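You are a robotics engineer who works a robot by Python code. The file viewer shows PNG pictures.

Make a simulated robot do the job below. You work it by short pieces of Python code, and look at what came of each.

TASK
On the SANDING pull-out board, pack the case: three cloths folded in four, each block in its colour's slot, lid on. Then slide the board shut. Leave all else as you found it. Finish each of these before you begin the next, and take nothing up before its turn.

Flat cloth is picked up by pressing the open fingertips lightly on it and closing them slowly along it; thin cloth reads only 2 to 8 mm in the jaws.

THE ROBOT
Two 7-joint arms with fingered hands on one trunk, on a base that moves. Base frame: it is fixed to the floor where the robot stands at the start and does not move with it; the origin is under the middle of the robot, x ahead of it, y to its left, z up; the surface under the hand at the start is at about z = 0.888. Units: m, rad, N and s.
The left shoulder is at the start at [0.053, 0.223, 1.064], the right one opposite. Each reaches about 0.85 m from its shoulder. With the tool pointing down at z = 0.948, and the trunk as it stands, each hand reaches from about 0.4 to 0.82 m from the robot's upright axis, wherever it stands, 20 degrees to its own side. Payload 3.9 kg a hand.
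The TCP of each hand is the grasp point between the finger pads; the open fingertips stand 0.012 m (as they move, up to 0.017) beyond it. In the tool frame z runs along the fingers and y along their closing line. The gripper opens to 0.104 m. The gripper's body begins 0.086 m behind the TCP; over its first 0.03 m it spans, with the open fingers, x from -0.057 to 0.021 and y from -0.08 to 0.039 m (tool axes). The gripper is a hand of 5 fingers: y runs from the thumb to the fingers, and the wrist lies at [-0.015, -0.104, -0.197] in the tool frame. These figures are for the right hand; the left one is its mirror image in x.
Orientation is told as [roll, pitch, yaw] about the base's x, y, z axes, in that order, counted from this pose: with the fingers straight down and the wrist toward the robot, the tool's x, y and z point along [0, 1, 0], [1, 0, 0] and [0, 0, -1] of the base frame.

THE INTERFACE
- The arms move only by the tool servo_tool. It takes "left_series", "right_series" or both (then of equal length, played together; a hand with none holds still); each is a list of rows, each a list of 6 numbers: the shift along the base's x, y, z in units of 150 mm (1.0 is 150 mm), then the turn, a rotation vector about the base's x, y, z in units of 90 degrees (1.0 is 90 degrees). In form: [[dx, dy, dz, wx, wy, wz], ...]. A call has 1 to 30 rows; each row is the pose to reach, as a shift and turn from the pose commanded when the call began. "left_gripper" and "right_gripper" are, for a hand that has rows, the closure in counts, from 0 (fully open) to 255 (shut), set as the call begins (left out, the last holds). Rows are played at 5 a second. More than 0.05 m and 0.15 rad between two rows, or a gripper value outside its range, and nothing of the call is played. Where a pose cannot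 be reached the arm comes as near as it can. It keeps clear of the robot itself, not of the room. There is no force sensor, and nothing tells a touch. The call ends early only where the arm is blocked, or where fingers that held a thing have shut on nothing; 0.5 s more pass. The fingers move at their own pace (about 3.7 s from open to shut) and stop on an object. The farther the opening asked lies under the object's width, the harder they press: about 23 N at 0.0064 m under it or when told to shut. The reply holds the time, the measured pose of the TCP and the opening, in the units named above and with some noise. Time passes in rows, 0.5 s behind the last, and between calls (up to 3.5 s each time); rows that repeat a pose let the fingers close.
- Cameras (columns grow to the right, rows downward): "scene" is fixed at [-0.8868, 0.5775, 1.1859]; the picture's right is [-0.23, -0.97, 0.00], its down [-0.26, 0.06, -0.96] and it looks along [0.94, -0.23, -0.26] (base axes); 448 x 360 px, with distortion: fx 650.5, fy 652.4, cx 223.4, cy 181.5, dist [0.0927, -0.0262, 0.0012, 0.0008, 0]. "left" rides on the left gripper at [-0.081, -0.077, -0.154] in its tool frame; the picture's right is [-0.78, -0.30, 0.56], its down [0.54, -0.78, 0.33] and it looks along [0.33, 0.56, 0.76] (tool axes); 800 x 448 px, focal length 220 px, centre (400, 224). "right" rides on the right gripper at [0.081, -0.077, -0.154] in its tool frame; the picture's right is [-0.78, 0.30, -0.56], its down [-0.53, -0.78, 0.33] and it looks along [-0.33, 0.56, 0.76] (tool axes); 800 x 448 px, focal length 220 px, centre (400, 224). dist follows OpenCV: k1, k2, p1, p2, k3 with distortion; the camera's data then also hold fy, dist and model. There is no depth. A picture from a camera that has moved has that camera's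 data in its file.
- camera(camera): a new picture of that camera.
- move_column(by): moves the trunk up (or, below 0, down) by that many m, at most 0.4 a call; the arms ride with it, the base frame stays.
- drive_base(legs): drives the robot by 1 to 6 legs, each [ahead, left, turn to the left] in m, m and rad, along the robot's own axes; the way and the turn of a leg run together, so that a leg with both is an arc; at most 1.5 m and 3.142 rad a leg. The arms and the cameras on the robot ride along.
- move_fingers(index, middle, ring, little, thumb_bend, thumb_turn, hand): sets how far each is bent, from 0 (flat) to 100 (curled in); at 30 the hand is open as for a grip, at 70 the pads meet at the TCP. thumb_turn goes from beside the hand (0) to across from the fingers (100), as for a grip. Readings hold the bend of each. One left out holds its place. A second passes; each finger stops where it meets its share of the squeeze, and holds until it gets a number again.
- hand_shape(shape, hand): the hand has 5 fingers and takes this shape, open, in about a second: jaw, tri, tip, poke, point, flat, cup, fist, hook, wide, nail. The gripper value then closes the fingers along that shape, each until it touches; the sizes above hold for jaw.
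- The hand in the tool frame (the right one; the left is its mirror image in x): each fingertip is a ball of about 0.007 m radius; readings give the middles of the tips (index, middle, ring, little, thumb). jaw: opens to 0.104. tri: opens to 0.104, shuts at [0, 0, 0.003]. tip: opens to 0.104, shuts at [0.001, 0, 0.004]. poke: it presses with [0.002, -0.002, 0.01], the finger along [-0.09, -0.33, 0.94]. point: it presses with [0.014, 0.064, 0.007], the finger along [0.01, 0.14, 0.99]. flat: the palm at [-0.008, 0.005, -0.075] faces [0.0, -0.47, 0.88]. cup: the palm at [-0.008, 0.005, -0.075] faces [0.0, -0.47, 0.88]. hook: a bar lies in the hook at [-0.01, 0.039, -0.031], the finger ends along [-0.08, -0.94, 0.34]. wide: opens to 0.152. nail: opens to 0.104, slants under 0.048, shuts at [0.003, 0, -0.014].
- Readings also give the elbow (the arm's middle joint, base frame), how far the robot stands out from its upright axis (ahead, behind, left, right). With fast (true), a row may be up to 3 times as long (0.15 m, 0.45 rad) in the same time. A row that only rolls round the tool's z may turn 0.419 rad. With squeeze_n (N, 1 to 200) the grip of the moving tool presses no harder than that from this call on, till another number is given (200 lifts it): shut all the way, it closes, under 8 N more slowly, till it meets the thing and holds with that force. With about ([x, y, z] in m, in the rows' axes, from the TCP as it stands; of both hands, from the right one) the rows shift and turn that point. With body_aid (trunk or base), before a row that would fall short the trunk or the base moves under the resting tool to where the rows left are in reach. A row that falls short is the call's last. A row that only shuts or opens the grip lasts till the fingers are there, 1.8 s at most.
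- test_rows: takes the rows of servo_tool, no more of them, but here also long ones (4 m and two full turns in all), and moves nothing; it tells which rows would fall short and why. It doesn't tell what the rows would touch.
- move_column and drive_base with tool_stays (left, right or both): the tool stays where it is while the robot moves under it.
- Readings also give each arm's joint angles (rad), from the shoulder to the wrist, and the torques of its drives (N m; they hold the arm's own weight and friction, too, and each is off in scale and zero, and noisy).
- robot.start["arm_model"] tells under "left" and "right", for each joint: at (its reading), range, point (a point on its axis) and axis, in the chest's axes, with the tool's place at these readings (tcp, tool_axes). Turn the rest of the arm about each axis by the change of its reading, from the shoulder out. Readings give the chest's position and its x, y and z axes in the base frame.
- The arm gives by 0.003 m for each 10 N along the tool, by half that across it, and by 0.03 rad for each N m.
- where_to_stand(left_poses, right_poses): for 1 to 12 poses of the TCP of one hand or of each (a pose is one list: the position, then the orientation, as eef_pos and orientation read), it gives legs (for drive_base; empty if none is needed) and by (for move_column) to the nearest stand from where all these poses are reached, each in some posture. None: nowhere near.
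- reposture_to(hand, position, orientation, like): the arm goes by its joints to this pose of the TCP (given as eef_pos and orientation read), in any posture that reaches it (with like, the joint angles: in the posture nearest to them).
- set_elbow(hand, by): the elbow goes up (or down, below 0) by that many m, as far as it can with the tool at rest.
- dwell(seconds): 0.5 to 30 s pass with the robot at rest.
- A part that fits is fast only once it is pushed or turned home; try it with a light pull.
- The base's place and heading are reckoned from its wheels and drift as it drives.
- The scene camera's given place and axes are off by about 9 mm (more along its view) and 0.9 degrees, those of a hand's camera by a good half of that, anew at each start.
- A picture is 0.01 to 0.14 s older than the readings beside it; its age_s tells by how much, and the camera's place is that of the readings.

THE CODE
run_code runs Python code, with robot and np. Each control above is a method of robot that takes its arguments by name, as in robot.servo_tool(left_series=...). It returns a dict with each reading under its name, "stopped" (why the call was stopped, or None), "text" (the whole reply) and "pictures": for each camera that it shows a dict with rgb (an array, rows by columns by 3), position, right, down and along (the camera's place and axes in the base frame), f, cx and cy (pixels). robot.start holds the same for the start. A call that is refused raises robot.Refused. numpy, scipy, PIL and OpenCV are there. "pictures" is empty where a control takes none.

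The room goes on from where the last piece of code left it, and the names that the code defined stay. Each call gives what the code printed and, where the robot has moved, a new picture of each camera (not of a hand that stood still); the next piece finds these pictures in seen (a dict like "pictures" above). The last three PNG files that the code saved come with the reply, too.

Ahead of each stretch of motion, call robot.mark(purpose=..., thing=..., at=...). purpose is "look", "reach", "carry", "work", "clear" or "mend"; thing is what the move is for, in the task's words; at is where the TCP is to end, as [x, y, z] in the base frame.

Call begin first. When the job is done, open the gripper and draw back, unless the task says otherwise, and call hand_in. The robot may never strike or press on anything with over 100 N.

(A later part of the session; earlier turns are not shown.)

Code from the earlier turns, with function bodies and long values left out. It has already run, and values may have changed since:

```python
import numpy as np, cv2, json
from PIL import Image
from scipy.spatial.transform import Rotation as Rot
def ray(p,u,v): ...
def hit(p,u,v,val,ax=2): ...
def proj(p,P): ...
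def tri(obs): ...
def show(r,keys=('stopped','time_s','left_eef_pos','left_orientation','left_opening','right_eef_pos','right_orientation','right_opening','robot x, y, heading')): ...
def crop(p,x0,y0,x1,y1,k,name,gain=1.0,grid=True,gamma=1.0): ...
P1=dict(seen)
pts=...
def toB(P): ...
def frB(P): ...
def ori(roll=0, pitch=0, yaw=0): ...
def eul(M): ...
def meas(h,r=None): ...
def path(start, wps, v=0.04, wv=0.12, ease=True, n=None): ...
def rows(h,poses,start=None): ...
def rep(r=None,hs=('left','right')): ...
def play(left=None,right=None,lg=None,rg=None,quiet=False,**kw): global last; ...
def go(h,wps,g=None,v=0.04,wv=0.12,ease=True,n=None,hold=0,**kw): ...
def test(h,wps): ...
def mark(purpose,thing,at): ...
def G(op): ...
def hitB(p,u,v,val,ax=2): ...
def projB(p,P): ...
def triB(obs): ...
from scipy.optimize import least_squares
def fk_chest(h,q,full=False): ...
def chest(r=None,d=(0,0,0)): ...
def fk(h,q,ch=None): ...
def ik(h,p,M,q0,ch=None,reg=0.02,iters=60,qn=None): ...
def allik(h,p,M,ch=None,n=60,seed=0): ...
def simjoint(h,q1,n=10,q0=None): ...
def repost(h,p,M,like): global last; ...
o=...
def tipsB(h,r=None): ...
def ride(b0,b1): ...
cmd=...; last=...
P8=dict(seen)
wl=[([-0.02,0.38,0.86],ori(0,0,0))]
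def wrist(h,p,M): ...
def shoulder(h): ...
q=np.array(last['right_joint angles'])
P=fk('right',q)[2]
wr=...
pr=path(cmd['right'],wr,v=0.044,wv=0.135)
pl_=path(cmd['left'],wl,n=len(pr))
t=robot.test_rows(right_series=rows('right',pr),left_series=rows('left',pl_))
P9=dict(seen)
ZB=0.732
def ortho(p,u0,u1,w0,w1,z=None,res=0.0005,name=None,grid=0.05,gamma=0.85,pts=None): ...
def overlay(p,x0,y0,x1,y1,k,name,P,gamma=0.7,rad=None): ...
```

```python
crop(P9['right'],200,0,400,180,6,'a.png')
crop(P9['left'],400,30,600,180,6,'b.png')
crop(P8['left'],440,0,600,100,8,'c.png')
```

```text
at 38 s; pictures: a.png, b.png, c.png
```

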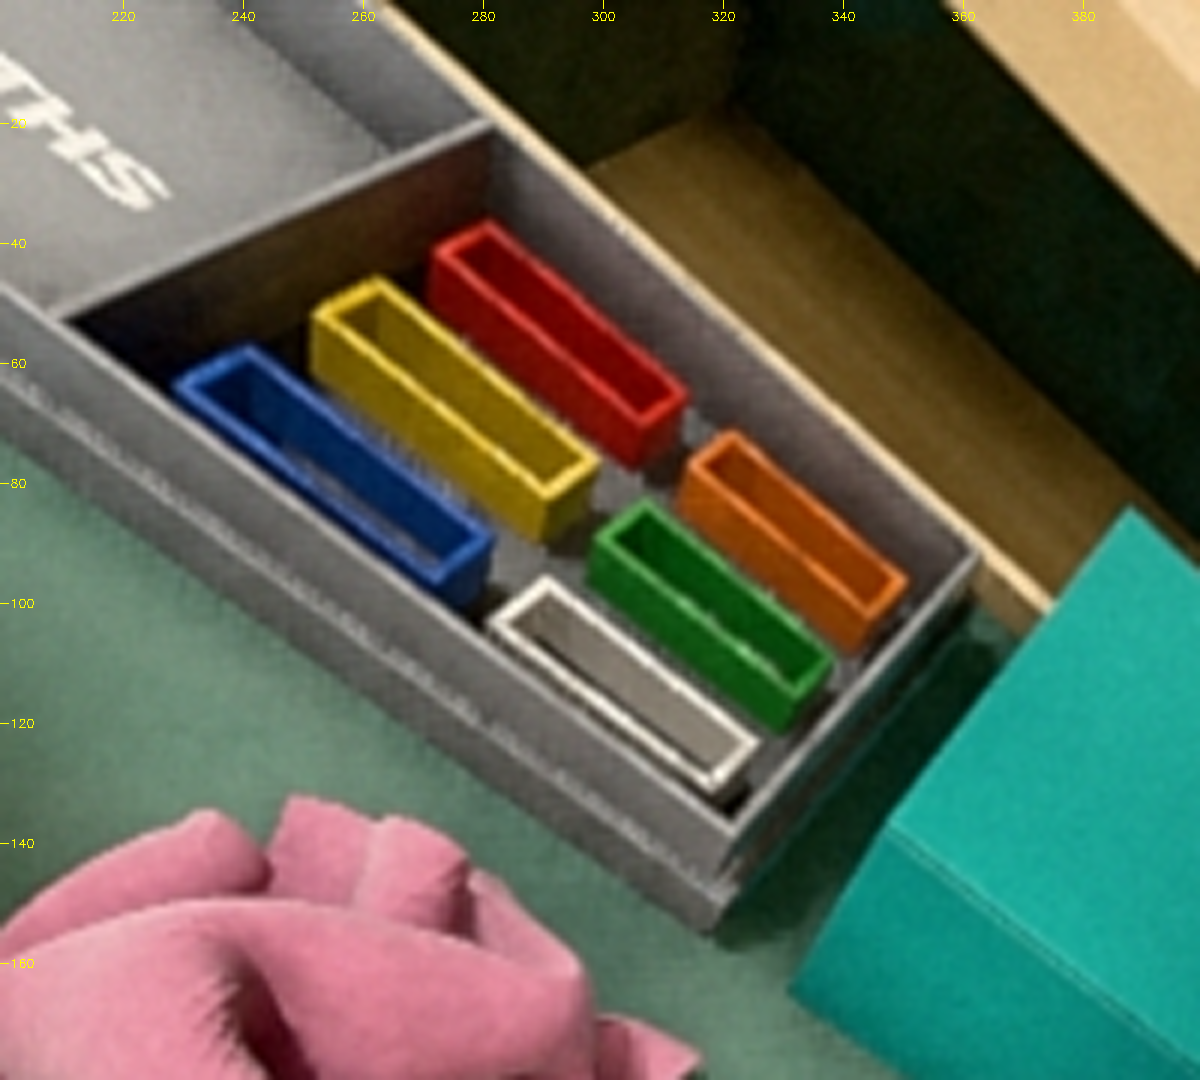

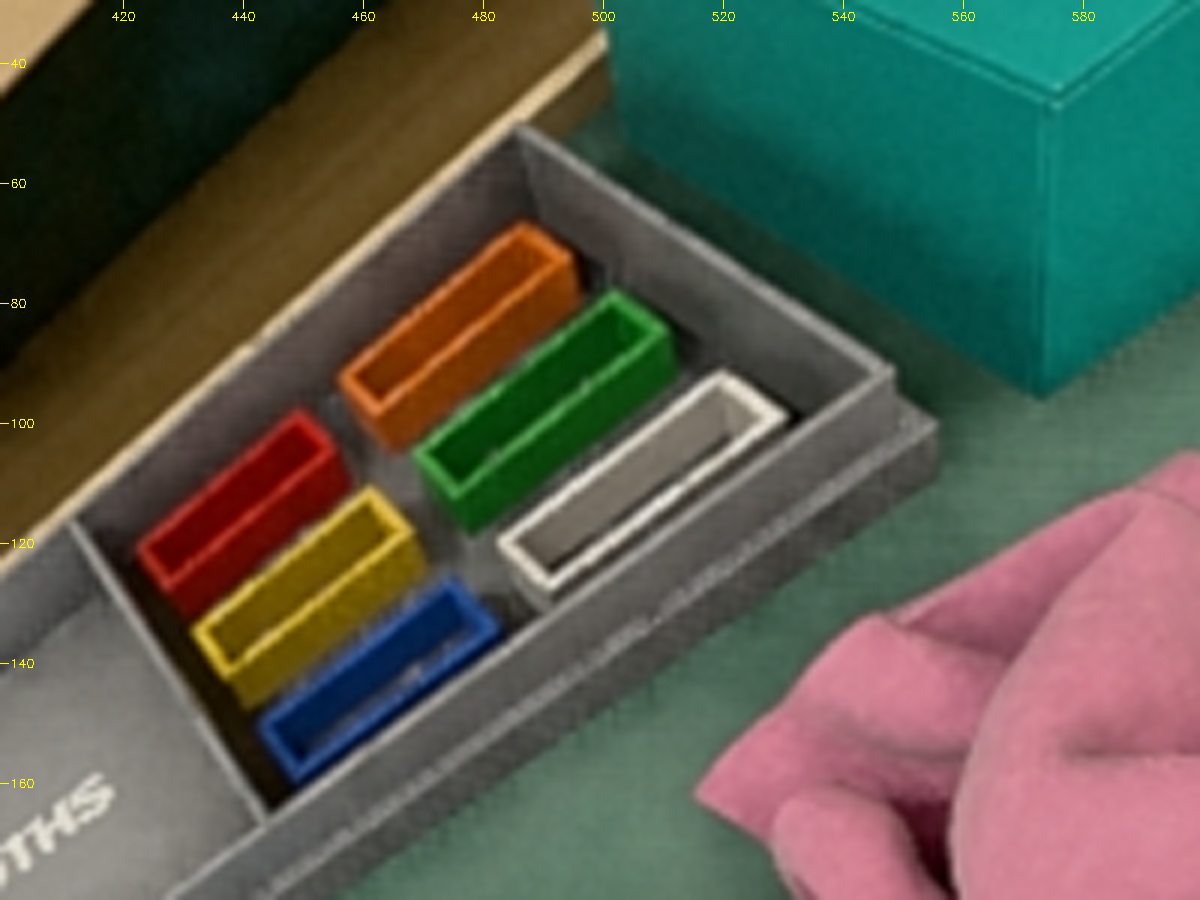

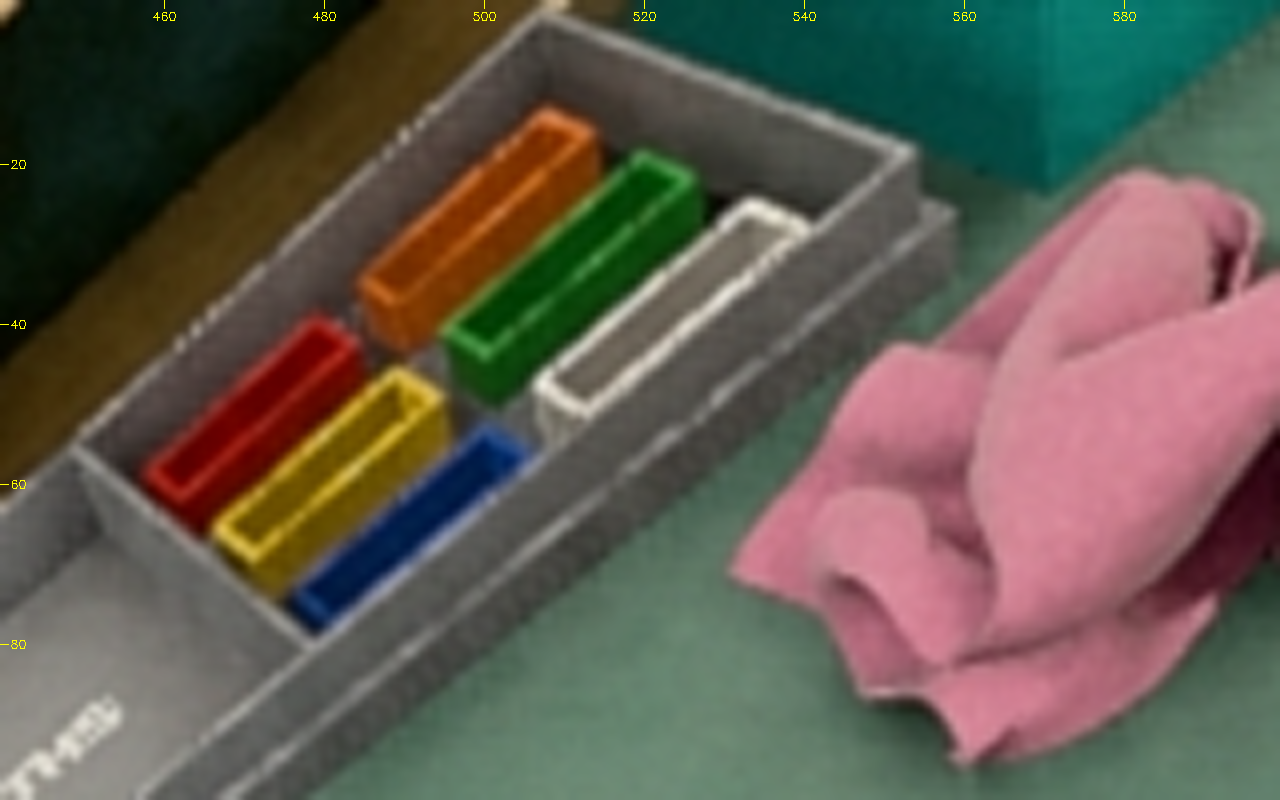

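```python
def cp(x0,y0,k,d): return {n:(x0+X/k-.5,y0+Y/k-.5) for n,(X,Y) in d.items()}
def slots(**kw):
    d={}
    for c,l in kw.items():
        for n,x in zip(('bl','br','fr','fl'),l):
            if x: d[c+n]=x
    return d
OBS=[] # (cam, picture, base id, {name:(u,v)})
OBS.append(('right',P9['right'],'C',cp(200,0,6,{**slots(red=[(488,220),(688,397),(641,428),(432,250)],yellow=[(379,276),(600,463),(548,501),(311,313)],blue=[(249,344),(495,541),(437,589),(172,386)],orange=[(735,430),(908,579),(869,620),(686,463)],green=[(645,499),(835,663),(790,706),(594,539)],white=[(545,574),(762,743),(713,792),(487,623)]),'ctfr':(735,830),'ctbr':(980,550),'cbfr':(712,932),'lbfl':(788,990),'ltfl':(890,820),'ltbl':(1130,505),'divf':(52,318),'divb':(492,122)})))
OBS.append(('left',P9['left'],'C',cp(400,30,6,{**slots(red=[(135,550),(302,408),(338,448),(167,593)],yellow=[(191,630),(371,484),(416,529),(229,680)],blue=[(257,728),(452,575),(503,626),(297,784)],orange=[(336,379),(524,220),(575,256),(378,421)],green=[(411,454),(615,287),(673,328),(457,502)],white=[(496,542),(724,368),(790,415),(548,595)]),'ctfr':(893,370),'ctbr':(520,123),'cbfr':(938,470),'lbfl':(1040,400),'ltfl':(1055,105),'divf':(268,823),'divb':(70,522)})))
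OBS.append(('left',P8['left'],'C',cp(440,0,8,{**slots(red=[(145,472),(318,315),(360,343),(178,503)],yellow=[(212,530),(402,364),(447,395),(250,565)],blue=[(290,598),(490,423),(535,455)],orange=[(357,283),(550,104),(598,128),(397,309)],green=[(442,333),(648,148),(698,173),(486,363)],white=[(533,385),(755,196)]),'ctfr':(915,148),'ctbr':(540,12),'cbfr':(955,272),'lbfl':(1042,192)})))
OBS.append(('scene',P9['scene'],'S',cp(260,180,6,{'ltfl':(395,382),'ltbl':(45,235),'ctfr':(310,525)})))
for k in ('hl_root','lab_tl','lab_bl','lab_tr','lab_br','c_bl','rail_t','hr_root'):
    for p,u,v in o[k]:
        OBS.append(('left' if p is P1['left'] else 'right',p,'A',{'A'+k:(u,v)}))
    if k in pts:
        p,u,v=pts[k][-1];OBS.append(('scene',p,'S',{'A'+k:(u,v)}))
TIPS=[('right',P9['right'],tipsB('right')[:3],[(405.7-1,232.3+1),(419.5-1,241.3+1),(433.5-1,248.3+1)]),('left',P9['left'],tipsB('left')[:3],[(394.5+1,237.3+1),(380.5+1,246+1),(364.8+1,253+1)])]
def corr(p,x,b=None):
    C=np.stack([p['right'],p['down'],p['along']],1);q=dict(p)
    U,_,Vt=np.linalg.svd(C);C=U@Vt
    pos=np.array(p['position'])+C@x[:3];C=C@Rot.from_rotvec(x[3:]).as_matrix()
    if b is not None:
        D=Rot.from_euler('z',b[2]).as_matrix();c0=np.array([-0.5,-0.03,0]);pos=D@(pos-c0)+c0+[b[0],b[1],0];C=D@C
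    q.update(position=pos,right=C[:,0],down=C[:,1],along=C[:,2]);return q
def bundle(OBS,TIPS,extra=None,ref='C',verbose=True):
    names=sorted({n for *_,d in OBS for n in d});names=[n for n in names if sum(n in d for *_,d in OBS)>=2]
    bases=sorted({b for _,_,b,_ in OBS}-{ref})
    X0=np.array([triB([(p,*d[n]) for _,p,_,d in OBS if n in d])[0] for n in names])
    cams=['left','right','scene'];nb=18+3*len(bases);ix={n:i for i,n in enumerate(names)}
    def res(x):
        X=x[nb:].reshape(-1,3);r=[]
        for c,p,b,d in OBS:
            ns=[n for n in d if n in ix]
            if not ns: continue
            i=cams.index(c);q=corr(p,x[6*i:6*i+6],None if b==ref else x[18+3*bases.index(b):][:3])
            r.append(((projB(q,X[[ix[n] for n in ns]])-np.array([d[n] for n in ns]))/0.5).ravel())
        for c,p,T,uv in TIPS:
            i=cams.index(c);r.append(((projB(corr(p,x[6*i:6*i+6]),T)-np.array(uv))/1.5).ravel())
        r.append(x[:18]/np.array(([.0035]*3+[.006]*3)*2+[.006,.006,.009]+[.01]*3))
        r.append(x[18:nb]/np.tile([.008,.008,.01],len(bases)))
        if extra: r.append(extra({n:X[i] for n,i in ix.items()}))
        return np.concatenate(r)
    s=least_squares(res,np.concatenate([np.zeros(nb),X0.ravel()]),loss='soft_l1',x_scale=0.01)
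    X=dict(zip(names,s.x[nb:].reshape(-1,3)));CAL={c:s.x[6*i:6*i+6] for i,c in enumerate(cams)};BO={b:s.x[18+3*i:][:3] for i,b in enumerate(bases)}
    if verbose: print('rms',np.sqrt(np.mean(s.fun**2)),CAL,BO)
    return CAL,BO,X
def extra(X):
    z=np.array([X[n][2] for n in X if n[:-2] in('red','yellow','blue','orange','green','white')])
    return np.concatenate([(z-z.mean())/0.0005,[(X['cbfr'][2]-X['lbfl'][2])/0.001,(X['ltfl'][2]-X['ltbl'][2])/0.001,(X['ctfr'][2]-X['ctbr'][2])/0.001,(X['Alab_tl'][2]-X['Alab_tr'][2])/0.001]])
CAL,BO,XP=bundle(OBS,TIPS,extra)
for n,x in XP.items(): print(n,x)
for c,p,T,uv in TIPS: print(projB(corr(p,CAL[c]),T)-np.array(uv))
```

```text
rms 0.587721682240094 {'left': array([ 0.0005, -0.0071,  0.0045, -0.0026,  0.0018, -0.0032]), 'right': array([-0.003 ,  0.0004, -0.0058, -0.0019,  0.0041, -0.0037]), 'scene': array([ 0.0016, -0.0054,  0.0015, -0.0025, -0.0002,  0.0245])} {'A': array([ 0.003 , -0.0009,  0.0027]), 'S': array([ 0.0024, -0.0037, -0.0024])}
Ac_bl [0.3332 0.4727 0.6858]
Ahl_root [0.3356 0.2139 0.704 ]
Ahr_root [0.3349 0.0748 0.7029]
Alab_bl [0.3337 0.4588 0.6895]
Alab_br [0.3358 0.2476 0.6881]
Alab_tl [0.332  0.4575 0.7256]
Alab_tr [0.3338 0.2477 0.7247]
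Arail_t [0.2973 0.4829 0.7277]
bluebl [0.1707 0.2976 0.7506]
bluebr [0.1703 0.2402 0.7507]
bluefl [0.147  0.2972 0.7506]
bluefr [0.1476 0.2399 0.7506]
cbfr [0.1258 0.1538 0.7324]
ctbr [0.2755 0.16   0.7629]
ctfr [0.1299 0.1597 0.7629]
divb [0.2759 0.3087 0.7614]
divf [0.1311 0.3077 0.7629]
greenbl [0.2147 0.228  0.7506]
greenbr [0.214  0.1706 0.7508]
greenfl [0.191  0.2283 0.7505]
greenfr [0.1906 0.171  0.7508]
lbfl [0.1259 0.1326 0.7322]
ltbl [0.2837 0.1324 0.8   ]
ltfl [0.1256 0.1332 0.7994]
orangebl [0.2597 0.2279 0.7505]
orangebr [0.2591 0.1708 0.7509]
orangefl [0.2351 0.2285 0.7506]
orangefr [0.2345 0.171  0.7509]
redbl [0.259  0.2975 0.7508]
redbr [0.2584 0.24   0.7508]
redfl [0.2355 0.2974 0.7507]
redfr [0.235  0.2404 0.7509]
whitebl [0.1708 0.2284 0.7508]
whitebr [0.1709 0.1707 0.7507]
whitefl [0.1473 0.2283 0.7507]
whitefr [0.1472 0.1709 0.7508]
yellowbl [0.2156 0.2975 0.7507]
yellowbr [0.2147 0.2398 0.7508]
yellowfl [0.1911 0.2973 0.7506]
yellowfr [0.1913 0.2398 0.7508]
[[ 0.7477 -0.2873]
 [ 0.642  -0.2001]
 [-0.2571  0.2275]]
[[-0.3184  0.3039]
 [-0.5057 -0.1683]
 [ 0.1417  0.3949]]
at 38 s; pictures: none, as the robot has not moved
```

```python
def cal(c,p): 
    return corr(p,CAL[c],BO['S'] if c=='scene' else None)
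def snap(*cs):
    out={}
    for c in cs or ('left','right','scene'):
        out[c]=cal(c,robot.camera(camera=c)['pictures'][c])
    return out
def avg(c,n=4):
    ps=[robot.camera(camera=c)['pictures'][c] for i in range(n)]
    p=dict(ps[-1]);p['rgb']=np.mean([x['rgb'] for x in ps],0).round().astype(np.uint8)
    for k in('position','right','down','along'): p[k]=np.mean([x[k] for x in ps],0)
    return cal(c,p)
def snap(*cs): return {c:avg(c) for c in cs or ('left','right','scene')}
Q=snap()
crop(Q['right'],170,120,330,240,7,'a.png')
crop(Q['left'],505,95,695,230,6,'b.png')
crop(Q['scene'],285,260,400,340,9,'c.png')
```

```text
at 38 s; pictures: a.png, b.png, c.png
```

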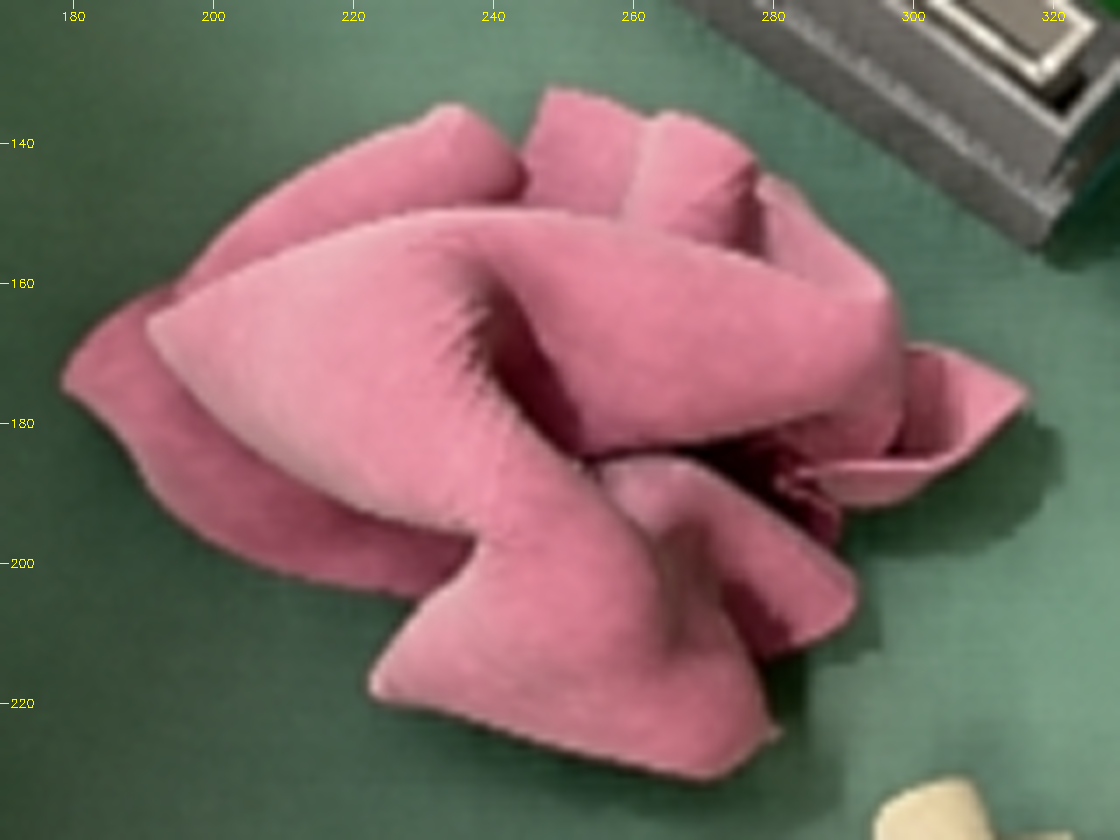

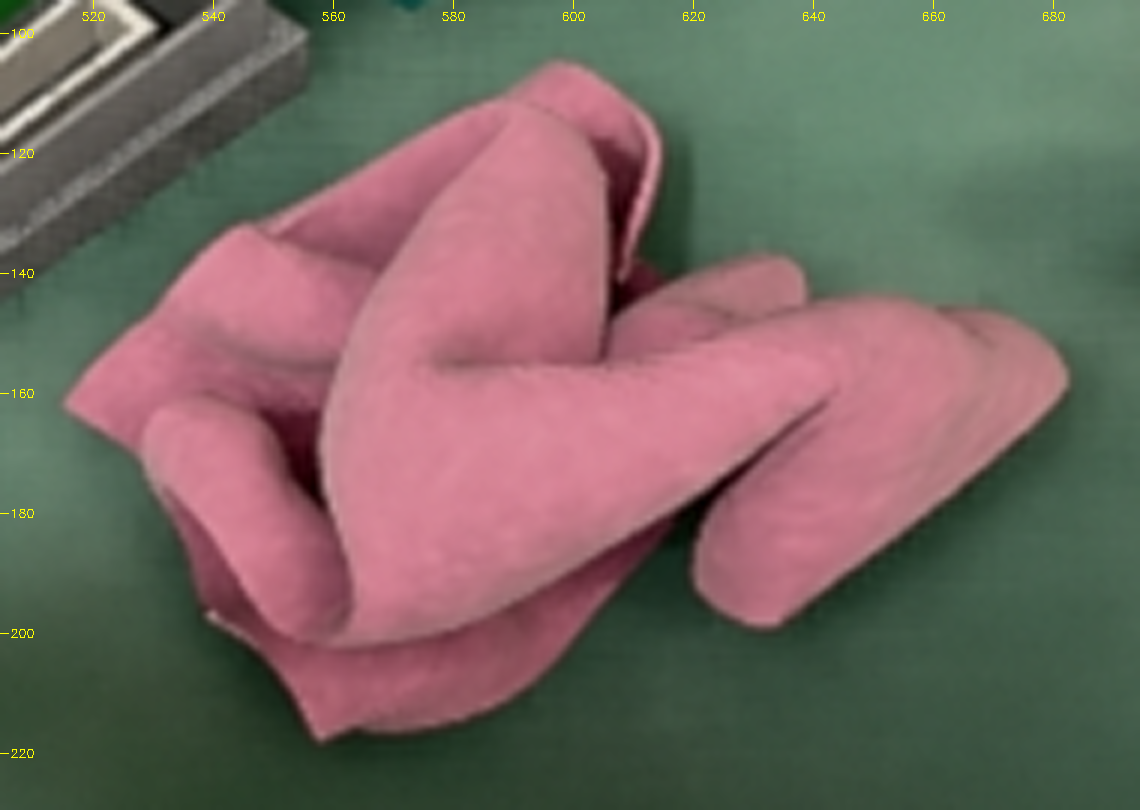

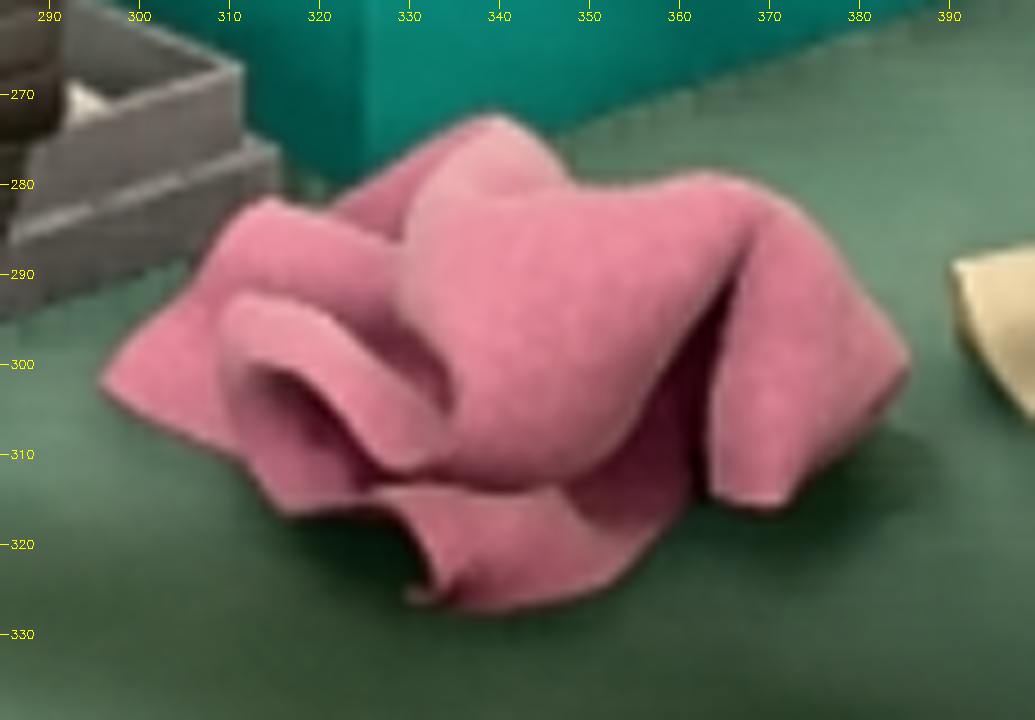

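```python
R=Q['right'];L=Q['left'];S=Q['scene']
for n,ob in {'A':[(R,248,132.5),(L,515,161.5),(S,295.5,302)],'B':[(R,178.3,174),(L,558,218),(S,330,326)],'e1':[(L,538.5,197),(S,316,316.5)],'arch':[(R,234,135),(L,535,162),(S,312,292)],'tip':[(R,223,218),(L,633,199),(S,368,316)],'C?':[(R,271,231),(L,682,158),(S,385.5,299)],'top':[(R,237,196),(L,642,161),(S,366,284)]}.items(): print(n,*triB(ob))
for p,M in [([0.085,0.225,0.745],ori(0,0,-90)),([0.0,0.40,0.97],ori(0,0,-35)),([-0.09,0.40,0.75],ori(0,0,-35)),([0.10,0.40,0.75],ori(0,0,-35))]:
    print(p)
    for m,q,el in allik('left',p,M,n=40)[:5]: print('  ',round(m,2),q.round(2),el.round(2))
q,e=ik('left',[0.05,0.33,0.86],ori(0,0,-60),[1.5,0.8,-1.4,1.6,0.3,-0.9,0.8]);print(q,e);simjoint('left',q)
```

```text
A [0.0875 0.2313 0.7369] [0.3 0.8 0.5]
B [-0.0021  0.2407  0.7371] [1.1 2.2 1. ]
e1 [0.0297 0.2396 0.7379] [0.6 0.4]
arch [0.0553 0.2253 0.7647] [1.1 1.4 0.6]
tip [-0.0215  0.184   0.743 ] [0.7 1.4 1. ]
C? [-0.0128  0.1401  0.7534] [1.  1.8 0.5]
top [-0.0098  0.1777  0.7869] [1.4 0.7 1. ]
[0.085, 0.225, 0.745]
   0.58 [ 1.42  0.22 -1.24  0.61 -1.32  1.28  1.81] [-0.19  0.42  0.98]
   0.58 [ 1.56  0.23 -1.74  0.61 -0.83  1.15  1.73] [-0.18  0.42  1.01]
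   0.58 [ 1.55  0.24 -1.68  0.61  2.26 -1.16 -1.4 ] [-0.18  0.42  1.01]
   0.57 [ 1.39  0.21 -1.13  0.61  1.72 -1.31 -1.33] [-0.19  0.42  0.97]
   0.57 [ 1.51  0.24 -1.57  0.61  2.14 -1.19 -1.38] [-0.18  0.42  1.  ]
[0.0, 0.4, 0.97]
   0.82 [ 2.05  1.05 -1.7   1.7   1.72 -1.06  0.05] [-0.33  0.64  1.12]
   0.81 [ 2.09  1.04 -1.76  1.7   1.75 -1.04  0.05] [-0.33  0.64  1.13]
   0.64 [ 2.21  1.03 -1.92  1.7   1.81 -0.97  0.03] [-0.33  0.64  1.15]
   0.38 [-0.77  2.16  0.99  1.7   1.92 -0.87 -0.01] [-0.34  0.63  1.18]
   0.32 [ 1.22  0.75 -0.45  1.7   1.21 -1.68 -0.02] [-0.27  0.58  0.96]
[-0.09, 0.4, 0.75]
   0.49 [ 0.51  1.01 -0.47  2.02  1.05 -1.11  0.04] [-0.42  0.64  0.9 ]
   0.49 [ 0.87  1.2  -0.97  2.02  1.12 -0.87  0.19] [-0.4   0.66  0.97]
   0.47 [ 0.35  0.53 -0.    2.02  0.84 -1.54 -0.28] [-0.42  0.53  0.79]
   0.3 [ 0.37  0.33  0.14  2.02 -2.43  1.69  2.71] [-0.41  0.47  0.77]
   0.28 [ 0.38  0.28  0.17  2.02 -2.46  1.72  2.67] [-0.41  0.46  0.77]
[0.1, 0.4, 0.75]
   1.14 [ 1.41  0.76 -1.41  1.18  1.54 -0.8  -0.27] [-0.26  0.58  0.99]
   0.99 [ 1.16  0.68 -0.92  1.18  1.26 -1.02 -0.31] [-0.27  0.56  0.94]
   0.97 [ 1.14  0.66 -0.88  1.18  1.23 -1.04 -0.32] [-0.27  0.56  0.93]
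   0.94 [ 1.11  0.64 -0.81  1.18  1.19 -1.07 -0.33] [-0.27  0.55  0.92]
   0.71 [ 0.96  0.44 -0.34  1.18  0.87 -1.3  -0.48] [-0.27  0.5   0.87]
[ 1.7109  0.7777 -1.5862  1.3674  1.8942 -0.9772 -0.5566] 1.480842380302371e-05
0.0 [-0.019  0.377  0.862] z [ 0. -0. -1.] wrist [-0.12  0.39  1.06] elb [-0.3   0.59  1.2 ]
0.1 [-0.014  0.502  0.899] z [ 0.03  0.08 -1.  ] wrist [-0.13  0.48  1.09] elb [-0.36  0.63  1.21]
0.2 [-0.038  0.597  0.912] z [ 0.02  0.08 -1.  ] wrist [-0.15  0.57  1.11] elb [-0.42  0.66  1.2 ]
0.3 [-0.069  0.654  0.897] z [-0.01  0.02 -1.  ] wrist [-0.17  0.63  1.09] elb [-0.46  0.68  1.16]
0.4 [-0.087  0.669  0.861] z [-0.03 -0.09 -1.  ] wrist [-0.18  0.67  1.06] elb [-0.48  0.69  1.11]
0.5 [-0.084  0.646  0.821] z [-0.06 -0.2  -0.98] wrist [-0.18  0.68  1.02] elb [-0.48  0.69  1.06]
0.6 [-0.062  0.593  0.792] z [-0.09 -0.27 -0.96] wrist [-0.15  0.66  0.99] elb [-0.45  0.69  1.02]
0.7 [-0.031  0.523  0.783] z [-0.13 -0.3  -0.95] wrist [-0.1   0.62  0.97] elb [-0.4   0.67  0.99]
0.8 [0.001 0.448 0.794] z [-0.14 -0.25 -0.96] wrist [-0.06  0.56  0.98] elb [-0.35  0.65  0.99]
0.9 [0.028 0.381 0.821] z [-0.1  -0.15 -0.98] wrist [-0.02  0.49  1.01] elb [-0.29  0.62  1.02]
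1.0 [0.05 0.33 0.86] z [ 0.  0. -1.] wrist [0.01 0.43 1.06] elb [-0.25  0.58  1.06]
at 38 s; pictures: none, as the robot has not moved
```

```python
mark('reach','pink cloth',[0.08,0.225,0.745])
def drive(legs,**kw):
    global last,cmd
    r=robot.drive_base(legs=legs,**kw);last=r
    for h in cmd: cmd[h]=meas(h)
    print('base',toB([*r['robot x, y, heading'][:2],0]),r['robot x, y, heading'][2],r['stopped']);return r
def shape(h,s):
    global last
    r=robot.hand_shape(shape=s,hand=h);last=r;print(h,s,r[h+'_opening'],r[h+'_bend'],r[h+'_fingertips']);return r
drive([[0.05,0,0]])
tgt=[0.06,0.29,0.85];M=ori(0,0,-85)
q,e=ik('left',tgt,M,[1.7,0.6,-1.6,1.2,2.0,-1.0,-1.0]);print(q,e)
try:
    repost('left',tgt,M,q)
    shape('left','tip')
except robot.Refused as ex: print('refused',ex)
```

```text
base [-0.5054  0.1458  0.    ] 0.348 None
[ 1.6975  0.7097 -1.5966  1.3566  2.0827 -1.1155 -0.9653] 3.404123847644572e-05
t 44.5 stopped: None
  left [0.0603 0.2904 0.8502] [ -0.2   0.  -85. ] open 0.0497 err [0. 0. 0.] elbow [-0.187  0.565  1.059] 
     q [1.702, 0.709, -1.588, 1.363, 2.077, -1.124, -0.951] tq [24.76, -0.55, 9.34, 0.0, 0.6, 0.3, 0.0]
left tip 0.0929 [31.0, 92.0, 94.0, 93.0, 33.0, 98.0] [[-0.0015, 0.0581, 0.0034], [0.0088, -0.0046, -0.045], [0.0252, -0.0075, -0.0526], [0.0356, -0.0101, -0.0574], [-0.0005, -0.0597, 0.0026]]
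at 45 s; pictures: scene, right, left
```

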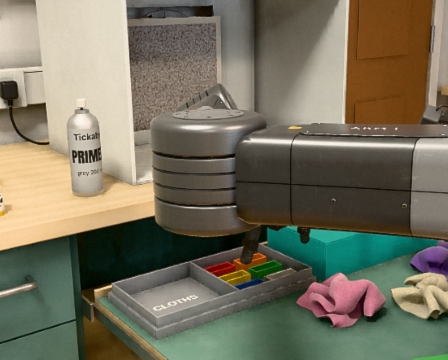

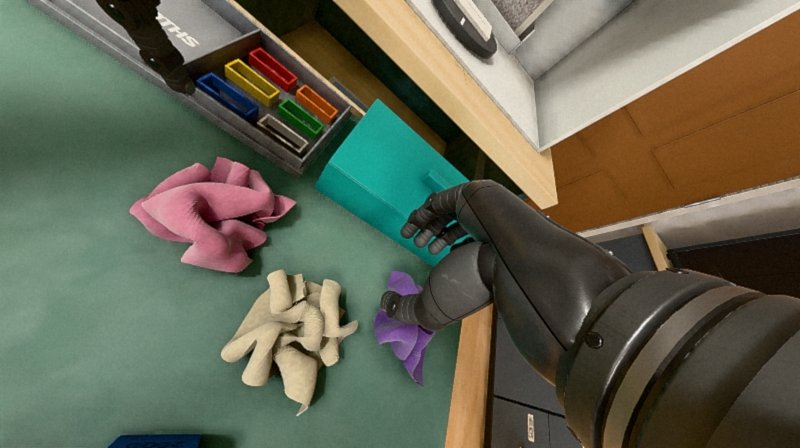

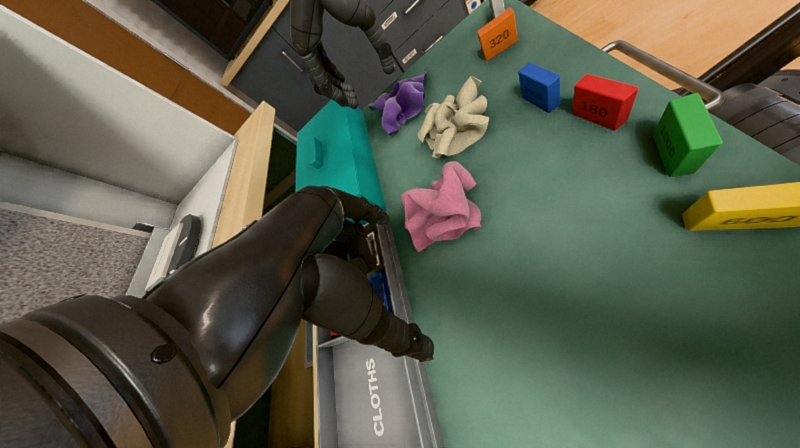

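```python
Q0=Q;Q=snap()
a=ortho(Q0['right'],0.135,0.275,0.16,0.31,z=0.7507,res=0.00025,grid=0);b=ortho(Q['right'],0.135,0.275,0.16,0.31,z=0.7507,res=0.00025,grid=0)
W=np.eye(2,3,dtype=np.float32)
cc,W=cv2.findTransformECC(cv2.cvtColor(a,cv2.COLOR_RGB2GRAY),cv2.cvtColor(b,cv2.COLOR_RGB2GRAY),W,cv2.MOTION_EUCLIDEAN,(3,200,1e-6),None,5)
c=np.array([300,280,1]);print(cc,W,-(W@c-c[:2])[::-1]*0.25)
crop(Q['left'],385,150,500,265,8,'a.png')
crop(Q['right'],120,140,310,285,6,'b.png')
ortho(Q['left'],-0.24,0.14,-0.1,0.48,res=0.0005,name='c.png')
```

```text
0.7709481566164983 [[ 1.      0.001   1.2304]
 [-0.001   1.      1.5841]] [-0.3214 -0.3772]
at 48 s; pictures: a.png, b.png, c.png
```

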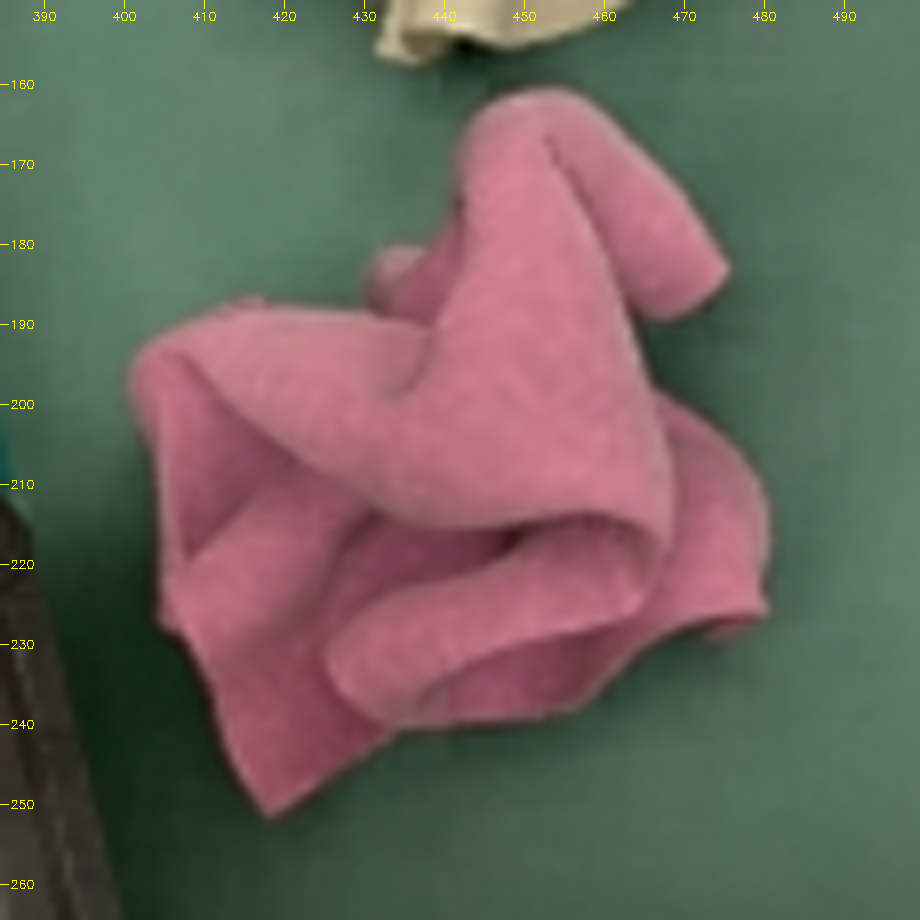

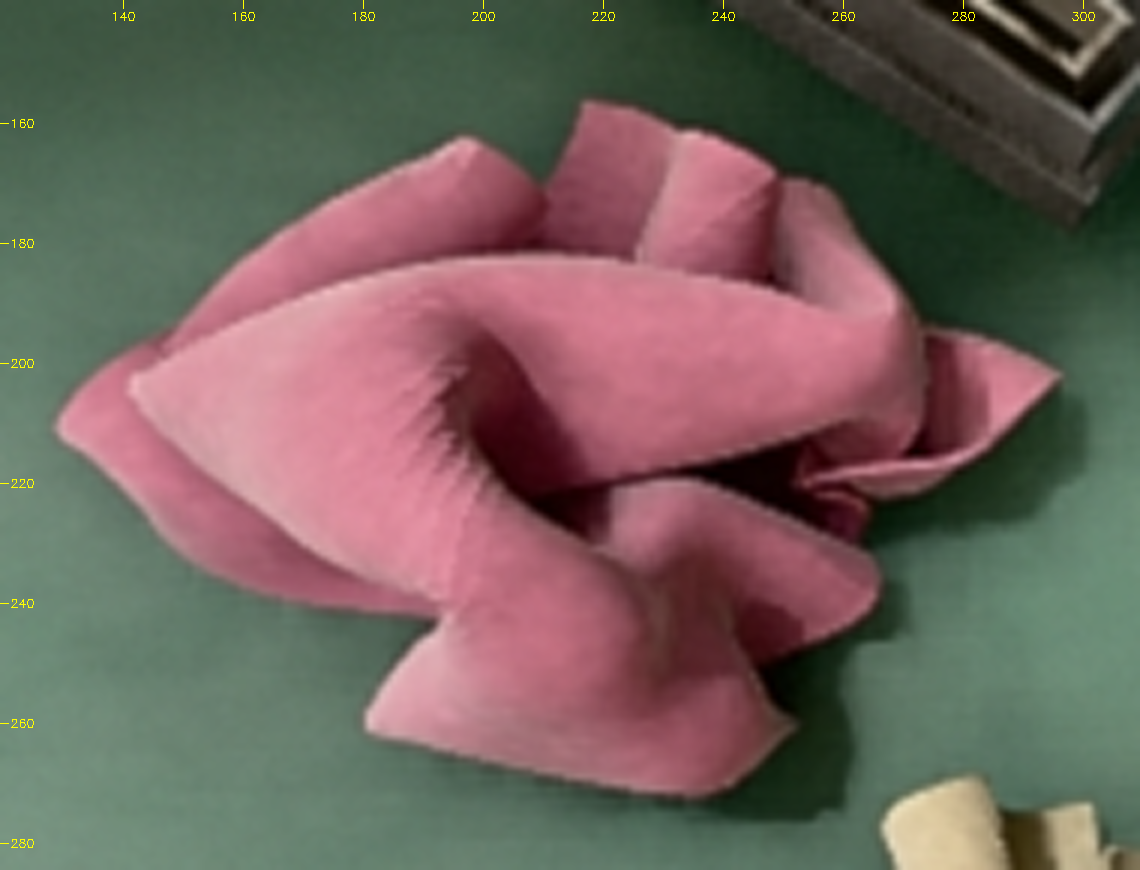

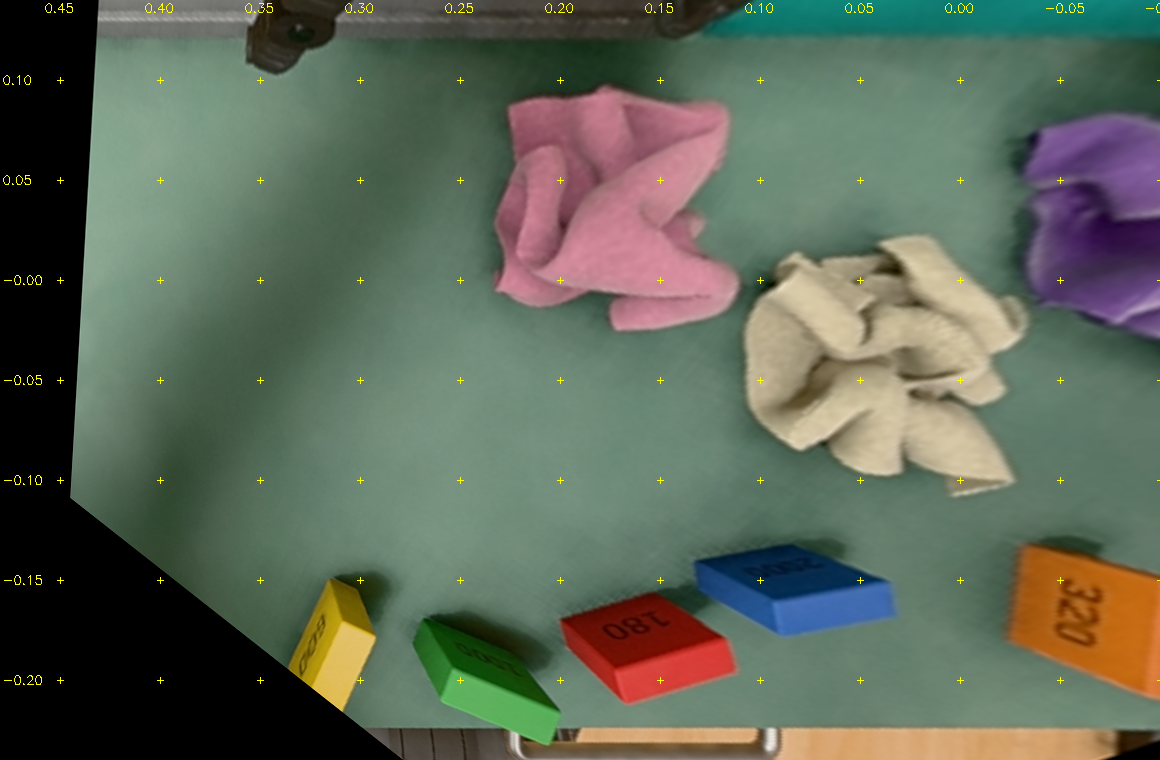

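```python
print(triB([(Q['left'],418.5,251.5),(Q['right'],217,156),(Q['scene'],295.5,302)]))
def play(left=None,right=None,lg=None,rg=None,quiet=False,**kw):
    global last
    d={'left':left,'right':right};d={h:list(x) for h,x in d.items() if x}
    n=max(len(x) for x in d.values())
    for h in d: d[h]+= [d[h][-1]]*(n-len(d[h]))
    for i in range(0,n,30):
        a=dict(kw)
        for h in d: a[h+'_series']=rows(h,d[h][i:i+30])
        if i==0:
            if lg is not None:a['left_gripper']=int(lg)
            if rg is not None:a['right_gripper']=int(rg)
        r=robot.servo_tool(**a);last=r
        for h in d: cmd[h]=d[h][i:i+30][-1]
        extra=[l for l in r['text'].split('\n') if not any(l.startswith(k) for k in('time_s','left_','right_','trunk','robot x','stands out','chest','left joints allow','right joints allow'))]
        if extra: print('TEXT:',extra)
        if r['stopped']:
            print('STOPPED',r['stopped'])
            for h in d: cmd[h]=meas(h)
            break
    if not quiet: rep(r,list(d))
    return r
def safe(left=None,right=None,**kw):
    d={'left':left,'right':right};d={h:list(x) for h,x in d.items() if x}
    n=max(len(x) for x in d.values())
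    for h in d: d[h]+= [d[h][-1]]*(n-len(d[h]))
    idx=list(range(n)) if n<=30 else sorted(set(np.linspace(0,n-1,30).round().astype(int)))
    t=robot.test_rows(**{h+'_series':rows(h,[x[i] for i in idx]) for h,x in d.items()})
    if 'short' in t['text']: raise RuntimeError(t['text'].split('fingertips')[0])
    return play(left=left,right=right,**kw)
def sgo(h,wps,g=None,v=0.04,wv=0.12,n=None,hold=0,**kw):
    ps=path(cmd[h],wps,v,wv,True,n);ps+=[ps[-1]]*hold
    return safe(**{h:ps,('lg' if h=='left' else 'rg'):g},**kw)
M=ori(0,0,-108)
mark('reach','pink cloth',[0.0805,0.2185,0.742])
r=sgo('left',[([0.0805,0.2185,0.79],M),([0.0805,0.2185,0.757],M)],g=G(0.024),v=0.018,hold=3)
print(r['left_fingertips'],tipsB('left'))
```

```text
(array([0.0853, 0.2306, 0.7382]), array([1.7, 1.3, 1. ]))
t 50.5 stopped: None
  left [0.0802 0.2177 0.7563] [   0.2   -0.2 -108.1] open 0.0216 err [-0.3 -0.8 -0.7] elbow [-0.139  0.454  1.004] 
     q [1.52, 0.333, -1.552, 0.881, 2.108, -1.297, -1.475] tq [28.91, 0.06, 7.06, 1.45, 0.69, 0.08, 0.04]
[[0.0002, 0.0188, 0.0042], [0.009, -0.0045, -0.0475], [0.0246, -0.0065, -0.0552], [0.0378, -0.0082, -0.0611], [0.0002, -0.0202, 0.0027]] [[0.0746 0.1997 0.7522]
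 [0.09   0.2194 0.8038]
 [0.1054 0.2165 0.8116]
 [0.1185 0.214  0.8175]
 [0.0867 0.2368 0.7535]]
at 51 s; pictures: scene, left
```

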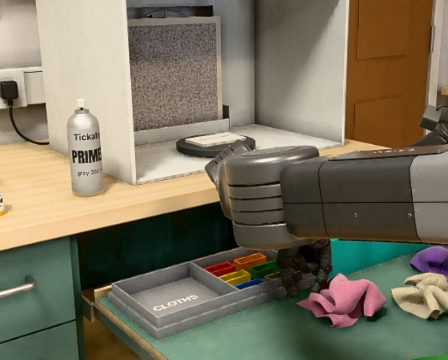

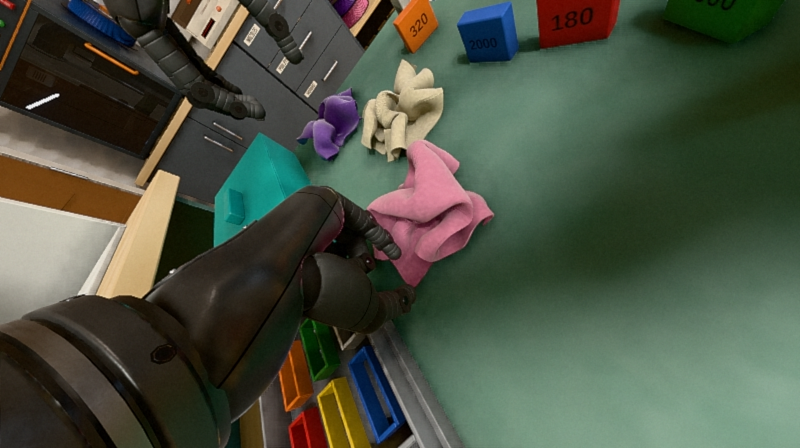

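```python
r=go('left',[([0.0795,0.2165,0.7425],M)],v=0.006,hold=1)
Q=snap('left','right')
overlay(Q['left'],350,190,470,330,7,'a.png',tipsB('left')[[0,4]],rad=0.007)
overlay(Q['right'],150,100,310,240,7,'b.png',tipsB('left')[[0,4]],rad=0.007)
print(tipsB('left')[[0,4]])
```

```text
t 51.8 stopped: None
  left [0.079  0.2157 0.7442] [   0.3   -0.4 -108.1] open 0.0219 err [-0.5 -0.8  1.7] elbow [-0.141  0.451  0.997] 
     q [1.496, 0.325, -1.546, 0.864, 2.1, -1.285, -1.491] tq [25.42, -0.53, 5.88, 0.42, 0.25, 0.13, -0.13]
[[0.0725 0.1984 0.7411]
 [0.0855 0.2348 0.7414]]
at 52 s; pictures: scene, left, a.png, b.png
```

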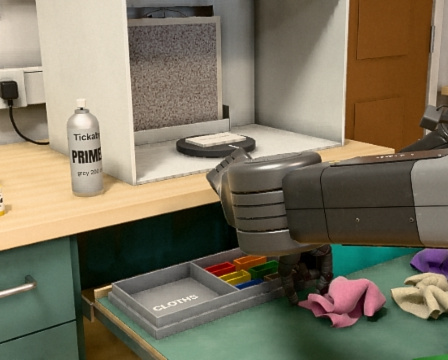

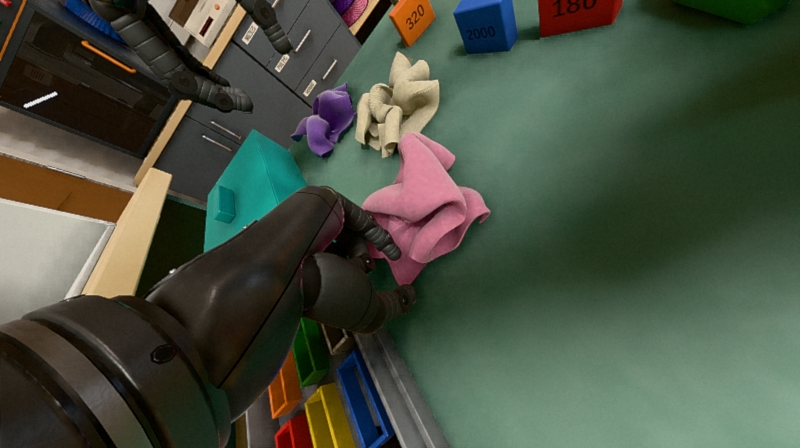

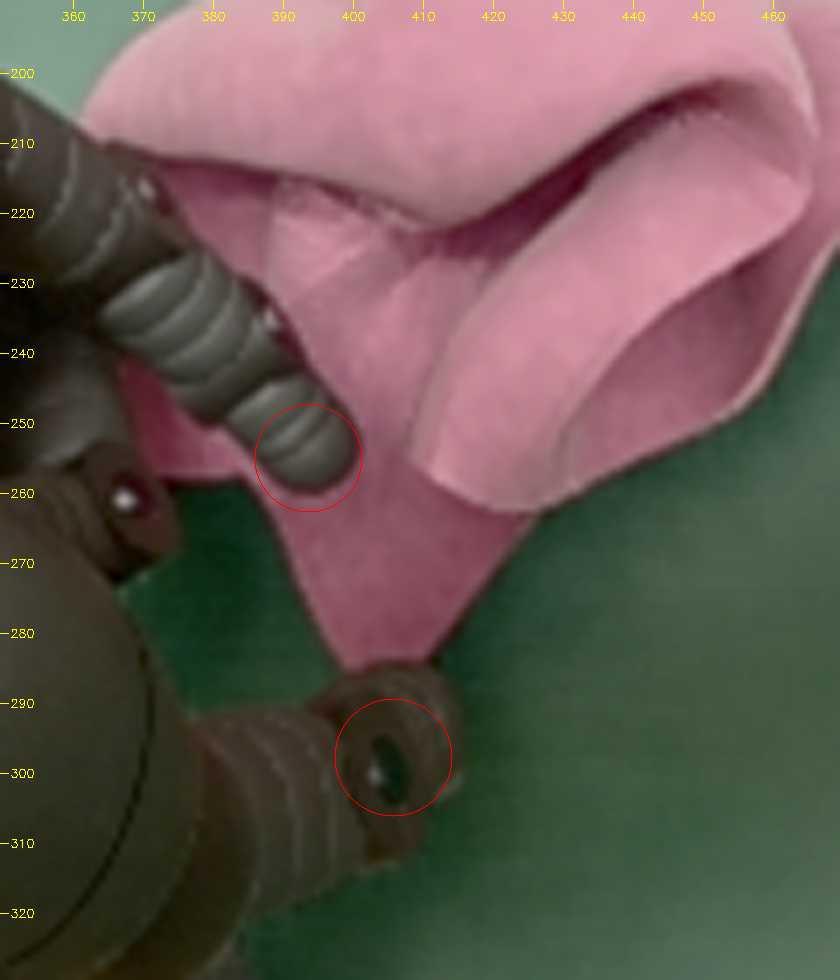

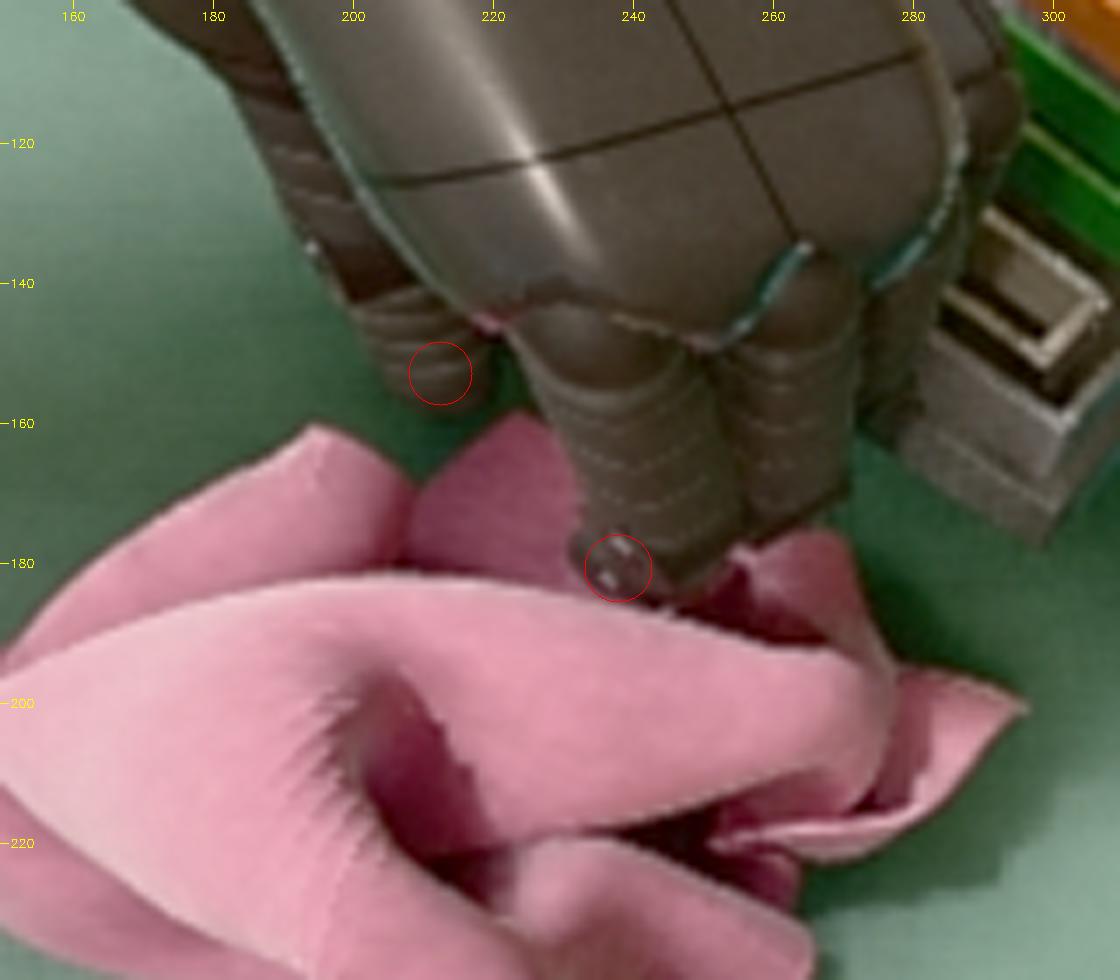

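```python
r=play(left=[cmd['left']]*4,lg=255,squeeze_n=7);print(r['left_fingertips'])
mark('work','pink cloth',[0.07,0.235,0.78])
r=go('left',[([0.078,0.22,0.755],M),([0.07,0.235,0.78],M)],v=0.012,squeeze_n=15);print(r['left_fingertips'])
Q=snap('left','right')
overlay(Q['left'],350,190,500,330,7,'a.png',tipsB('left')[[0,4]],rad=0.007)
overlay(Q['right'],110,60,310,260,5,'b.png',tipsB('left')[[0,4]],rad=0.007)
```

```text
t 54.4 stopped: None
  left [0.0787 0.2161 0.7433] [   0.1   -0.2 -108.1] open 0.0 err [-0.8 -0.4  0.8] elbow [-0.141  0.451  0.997] 
     q [1.496, 0.323, -1.55, 0.864, 2.098, -1.285, -1.489] tq [27.08, -0.2, 6.1, 0.51, 0.31, 0.26, -0.17]
[[-0.002, 0.0041, 0.0049], [0.0093, -0.0032, -0.0584], [0.0247, -0.0063, -0.0657], [0.0364, -0.0058, -0.0695], [0.0002, -0.005, 0.0042]]
t 55.9 stopped: None
  left [0.0696 0.2341 0.7798] [   0.2   -0.2 -108.1] open 0.0 err [-0.4 -0.9 -0.2] elbow [-0.146  0.482  1.019] 
     q [1.564, 0.422, -1.566, 1.011, 2.126, -1.297, -1.424] tq [27.64, -0.71, 7.83, 0.5, 0.7, 0.01, -0.04]
[[-0.002, 0.0041, 0.0049], [0.0092, -0.0038, -0.0529], [0.0251, -0.0061, -0.061], [0.0366, -0.0067, -0.0674], [0.0022, -0.0065, 0.0027]]
at 56 s; pictures: scene, left, a.png, b.png
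```

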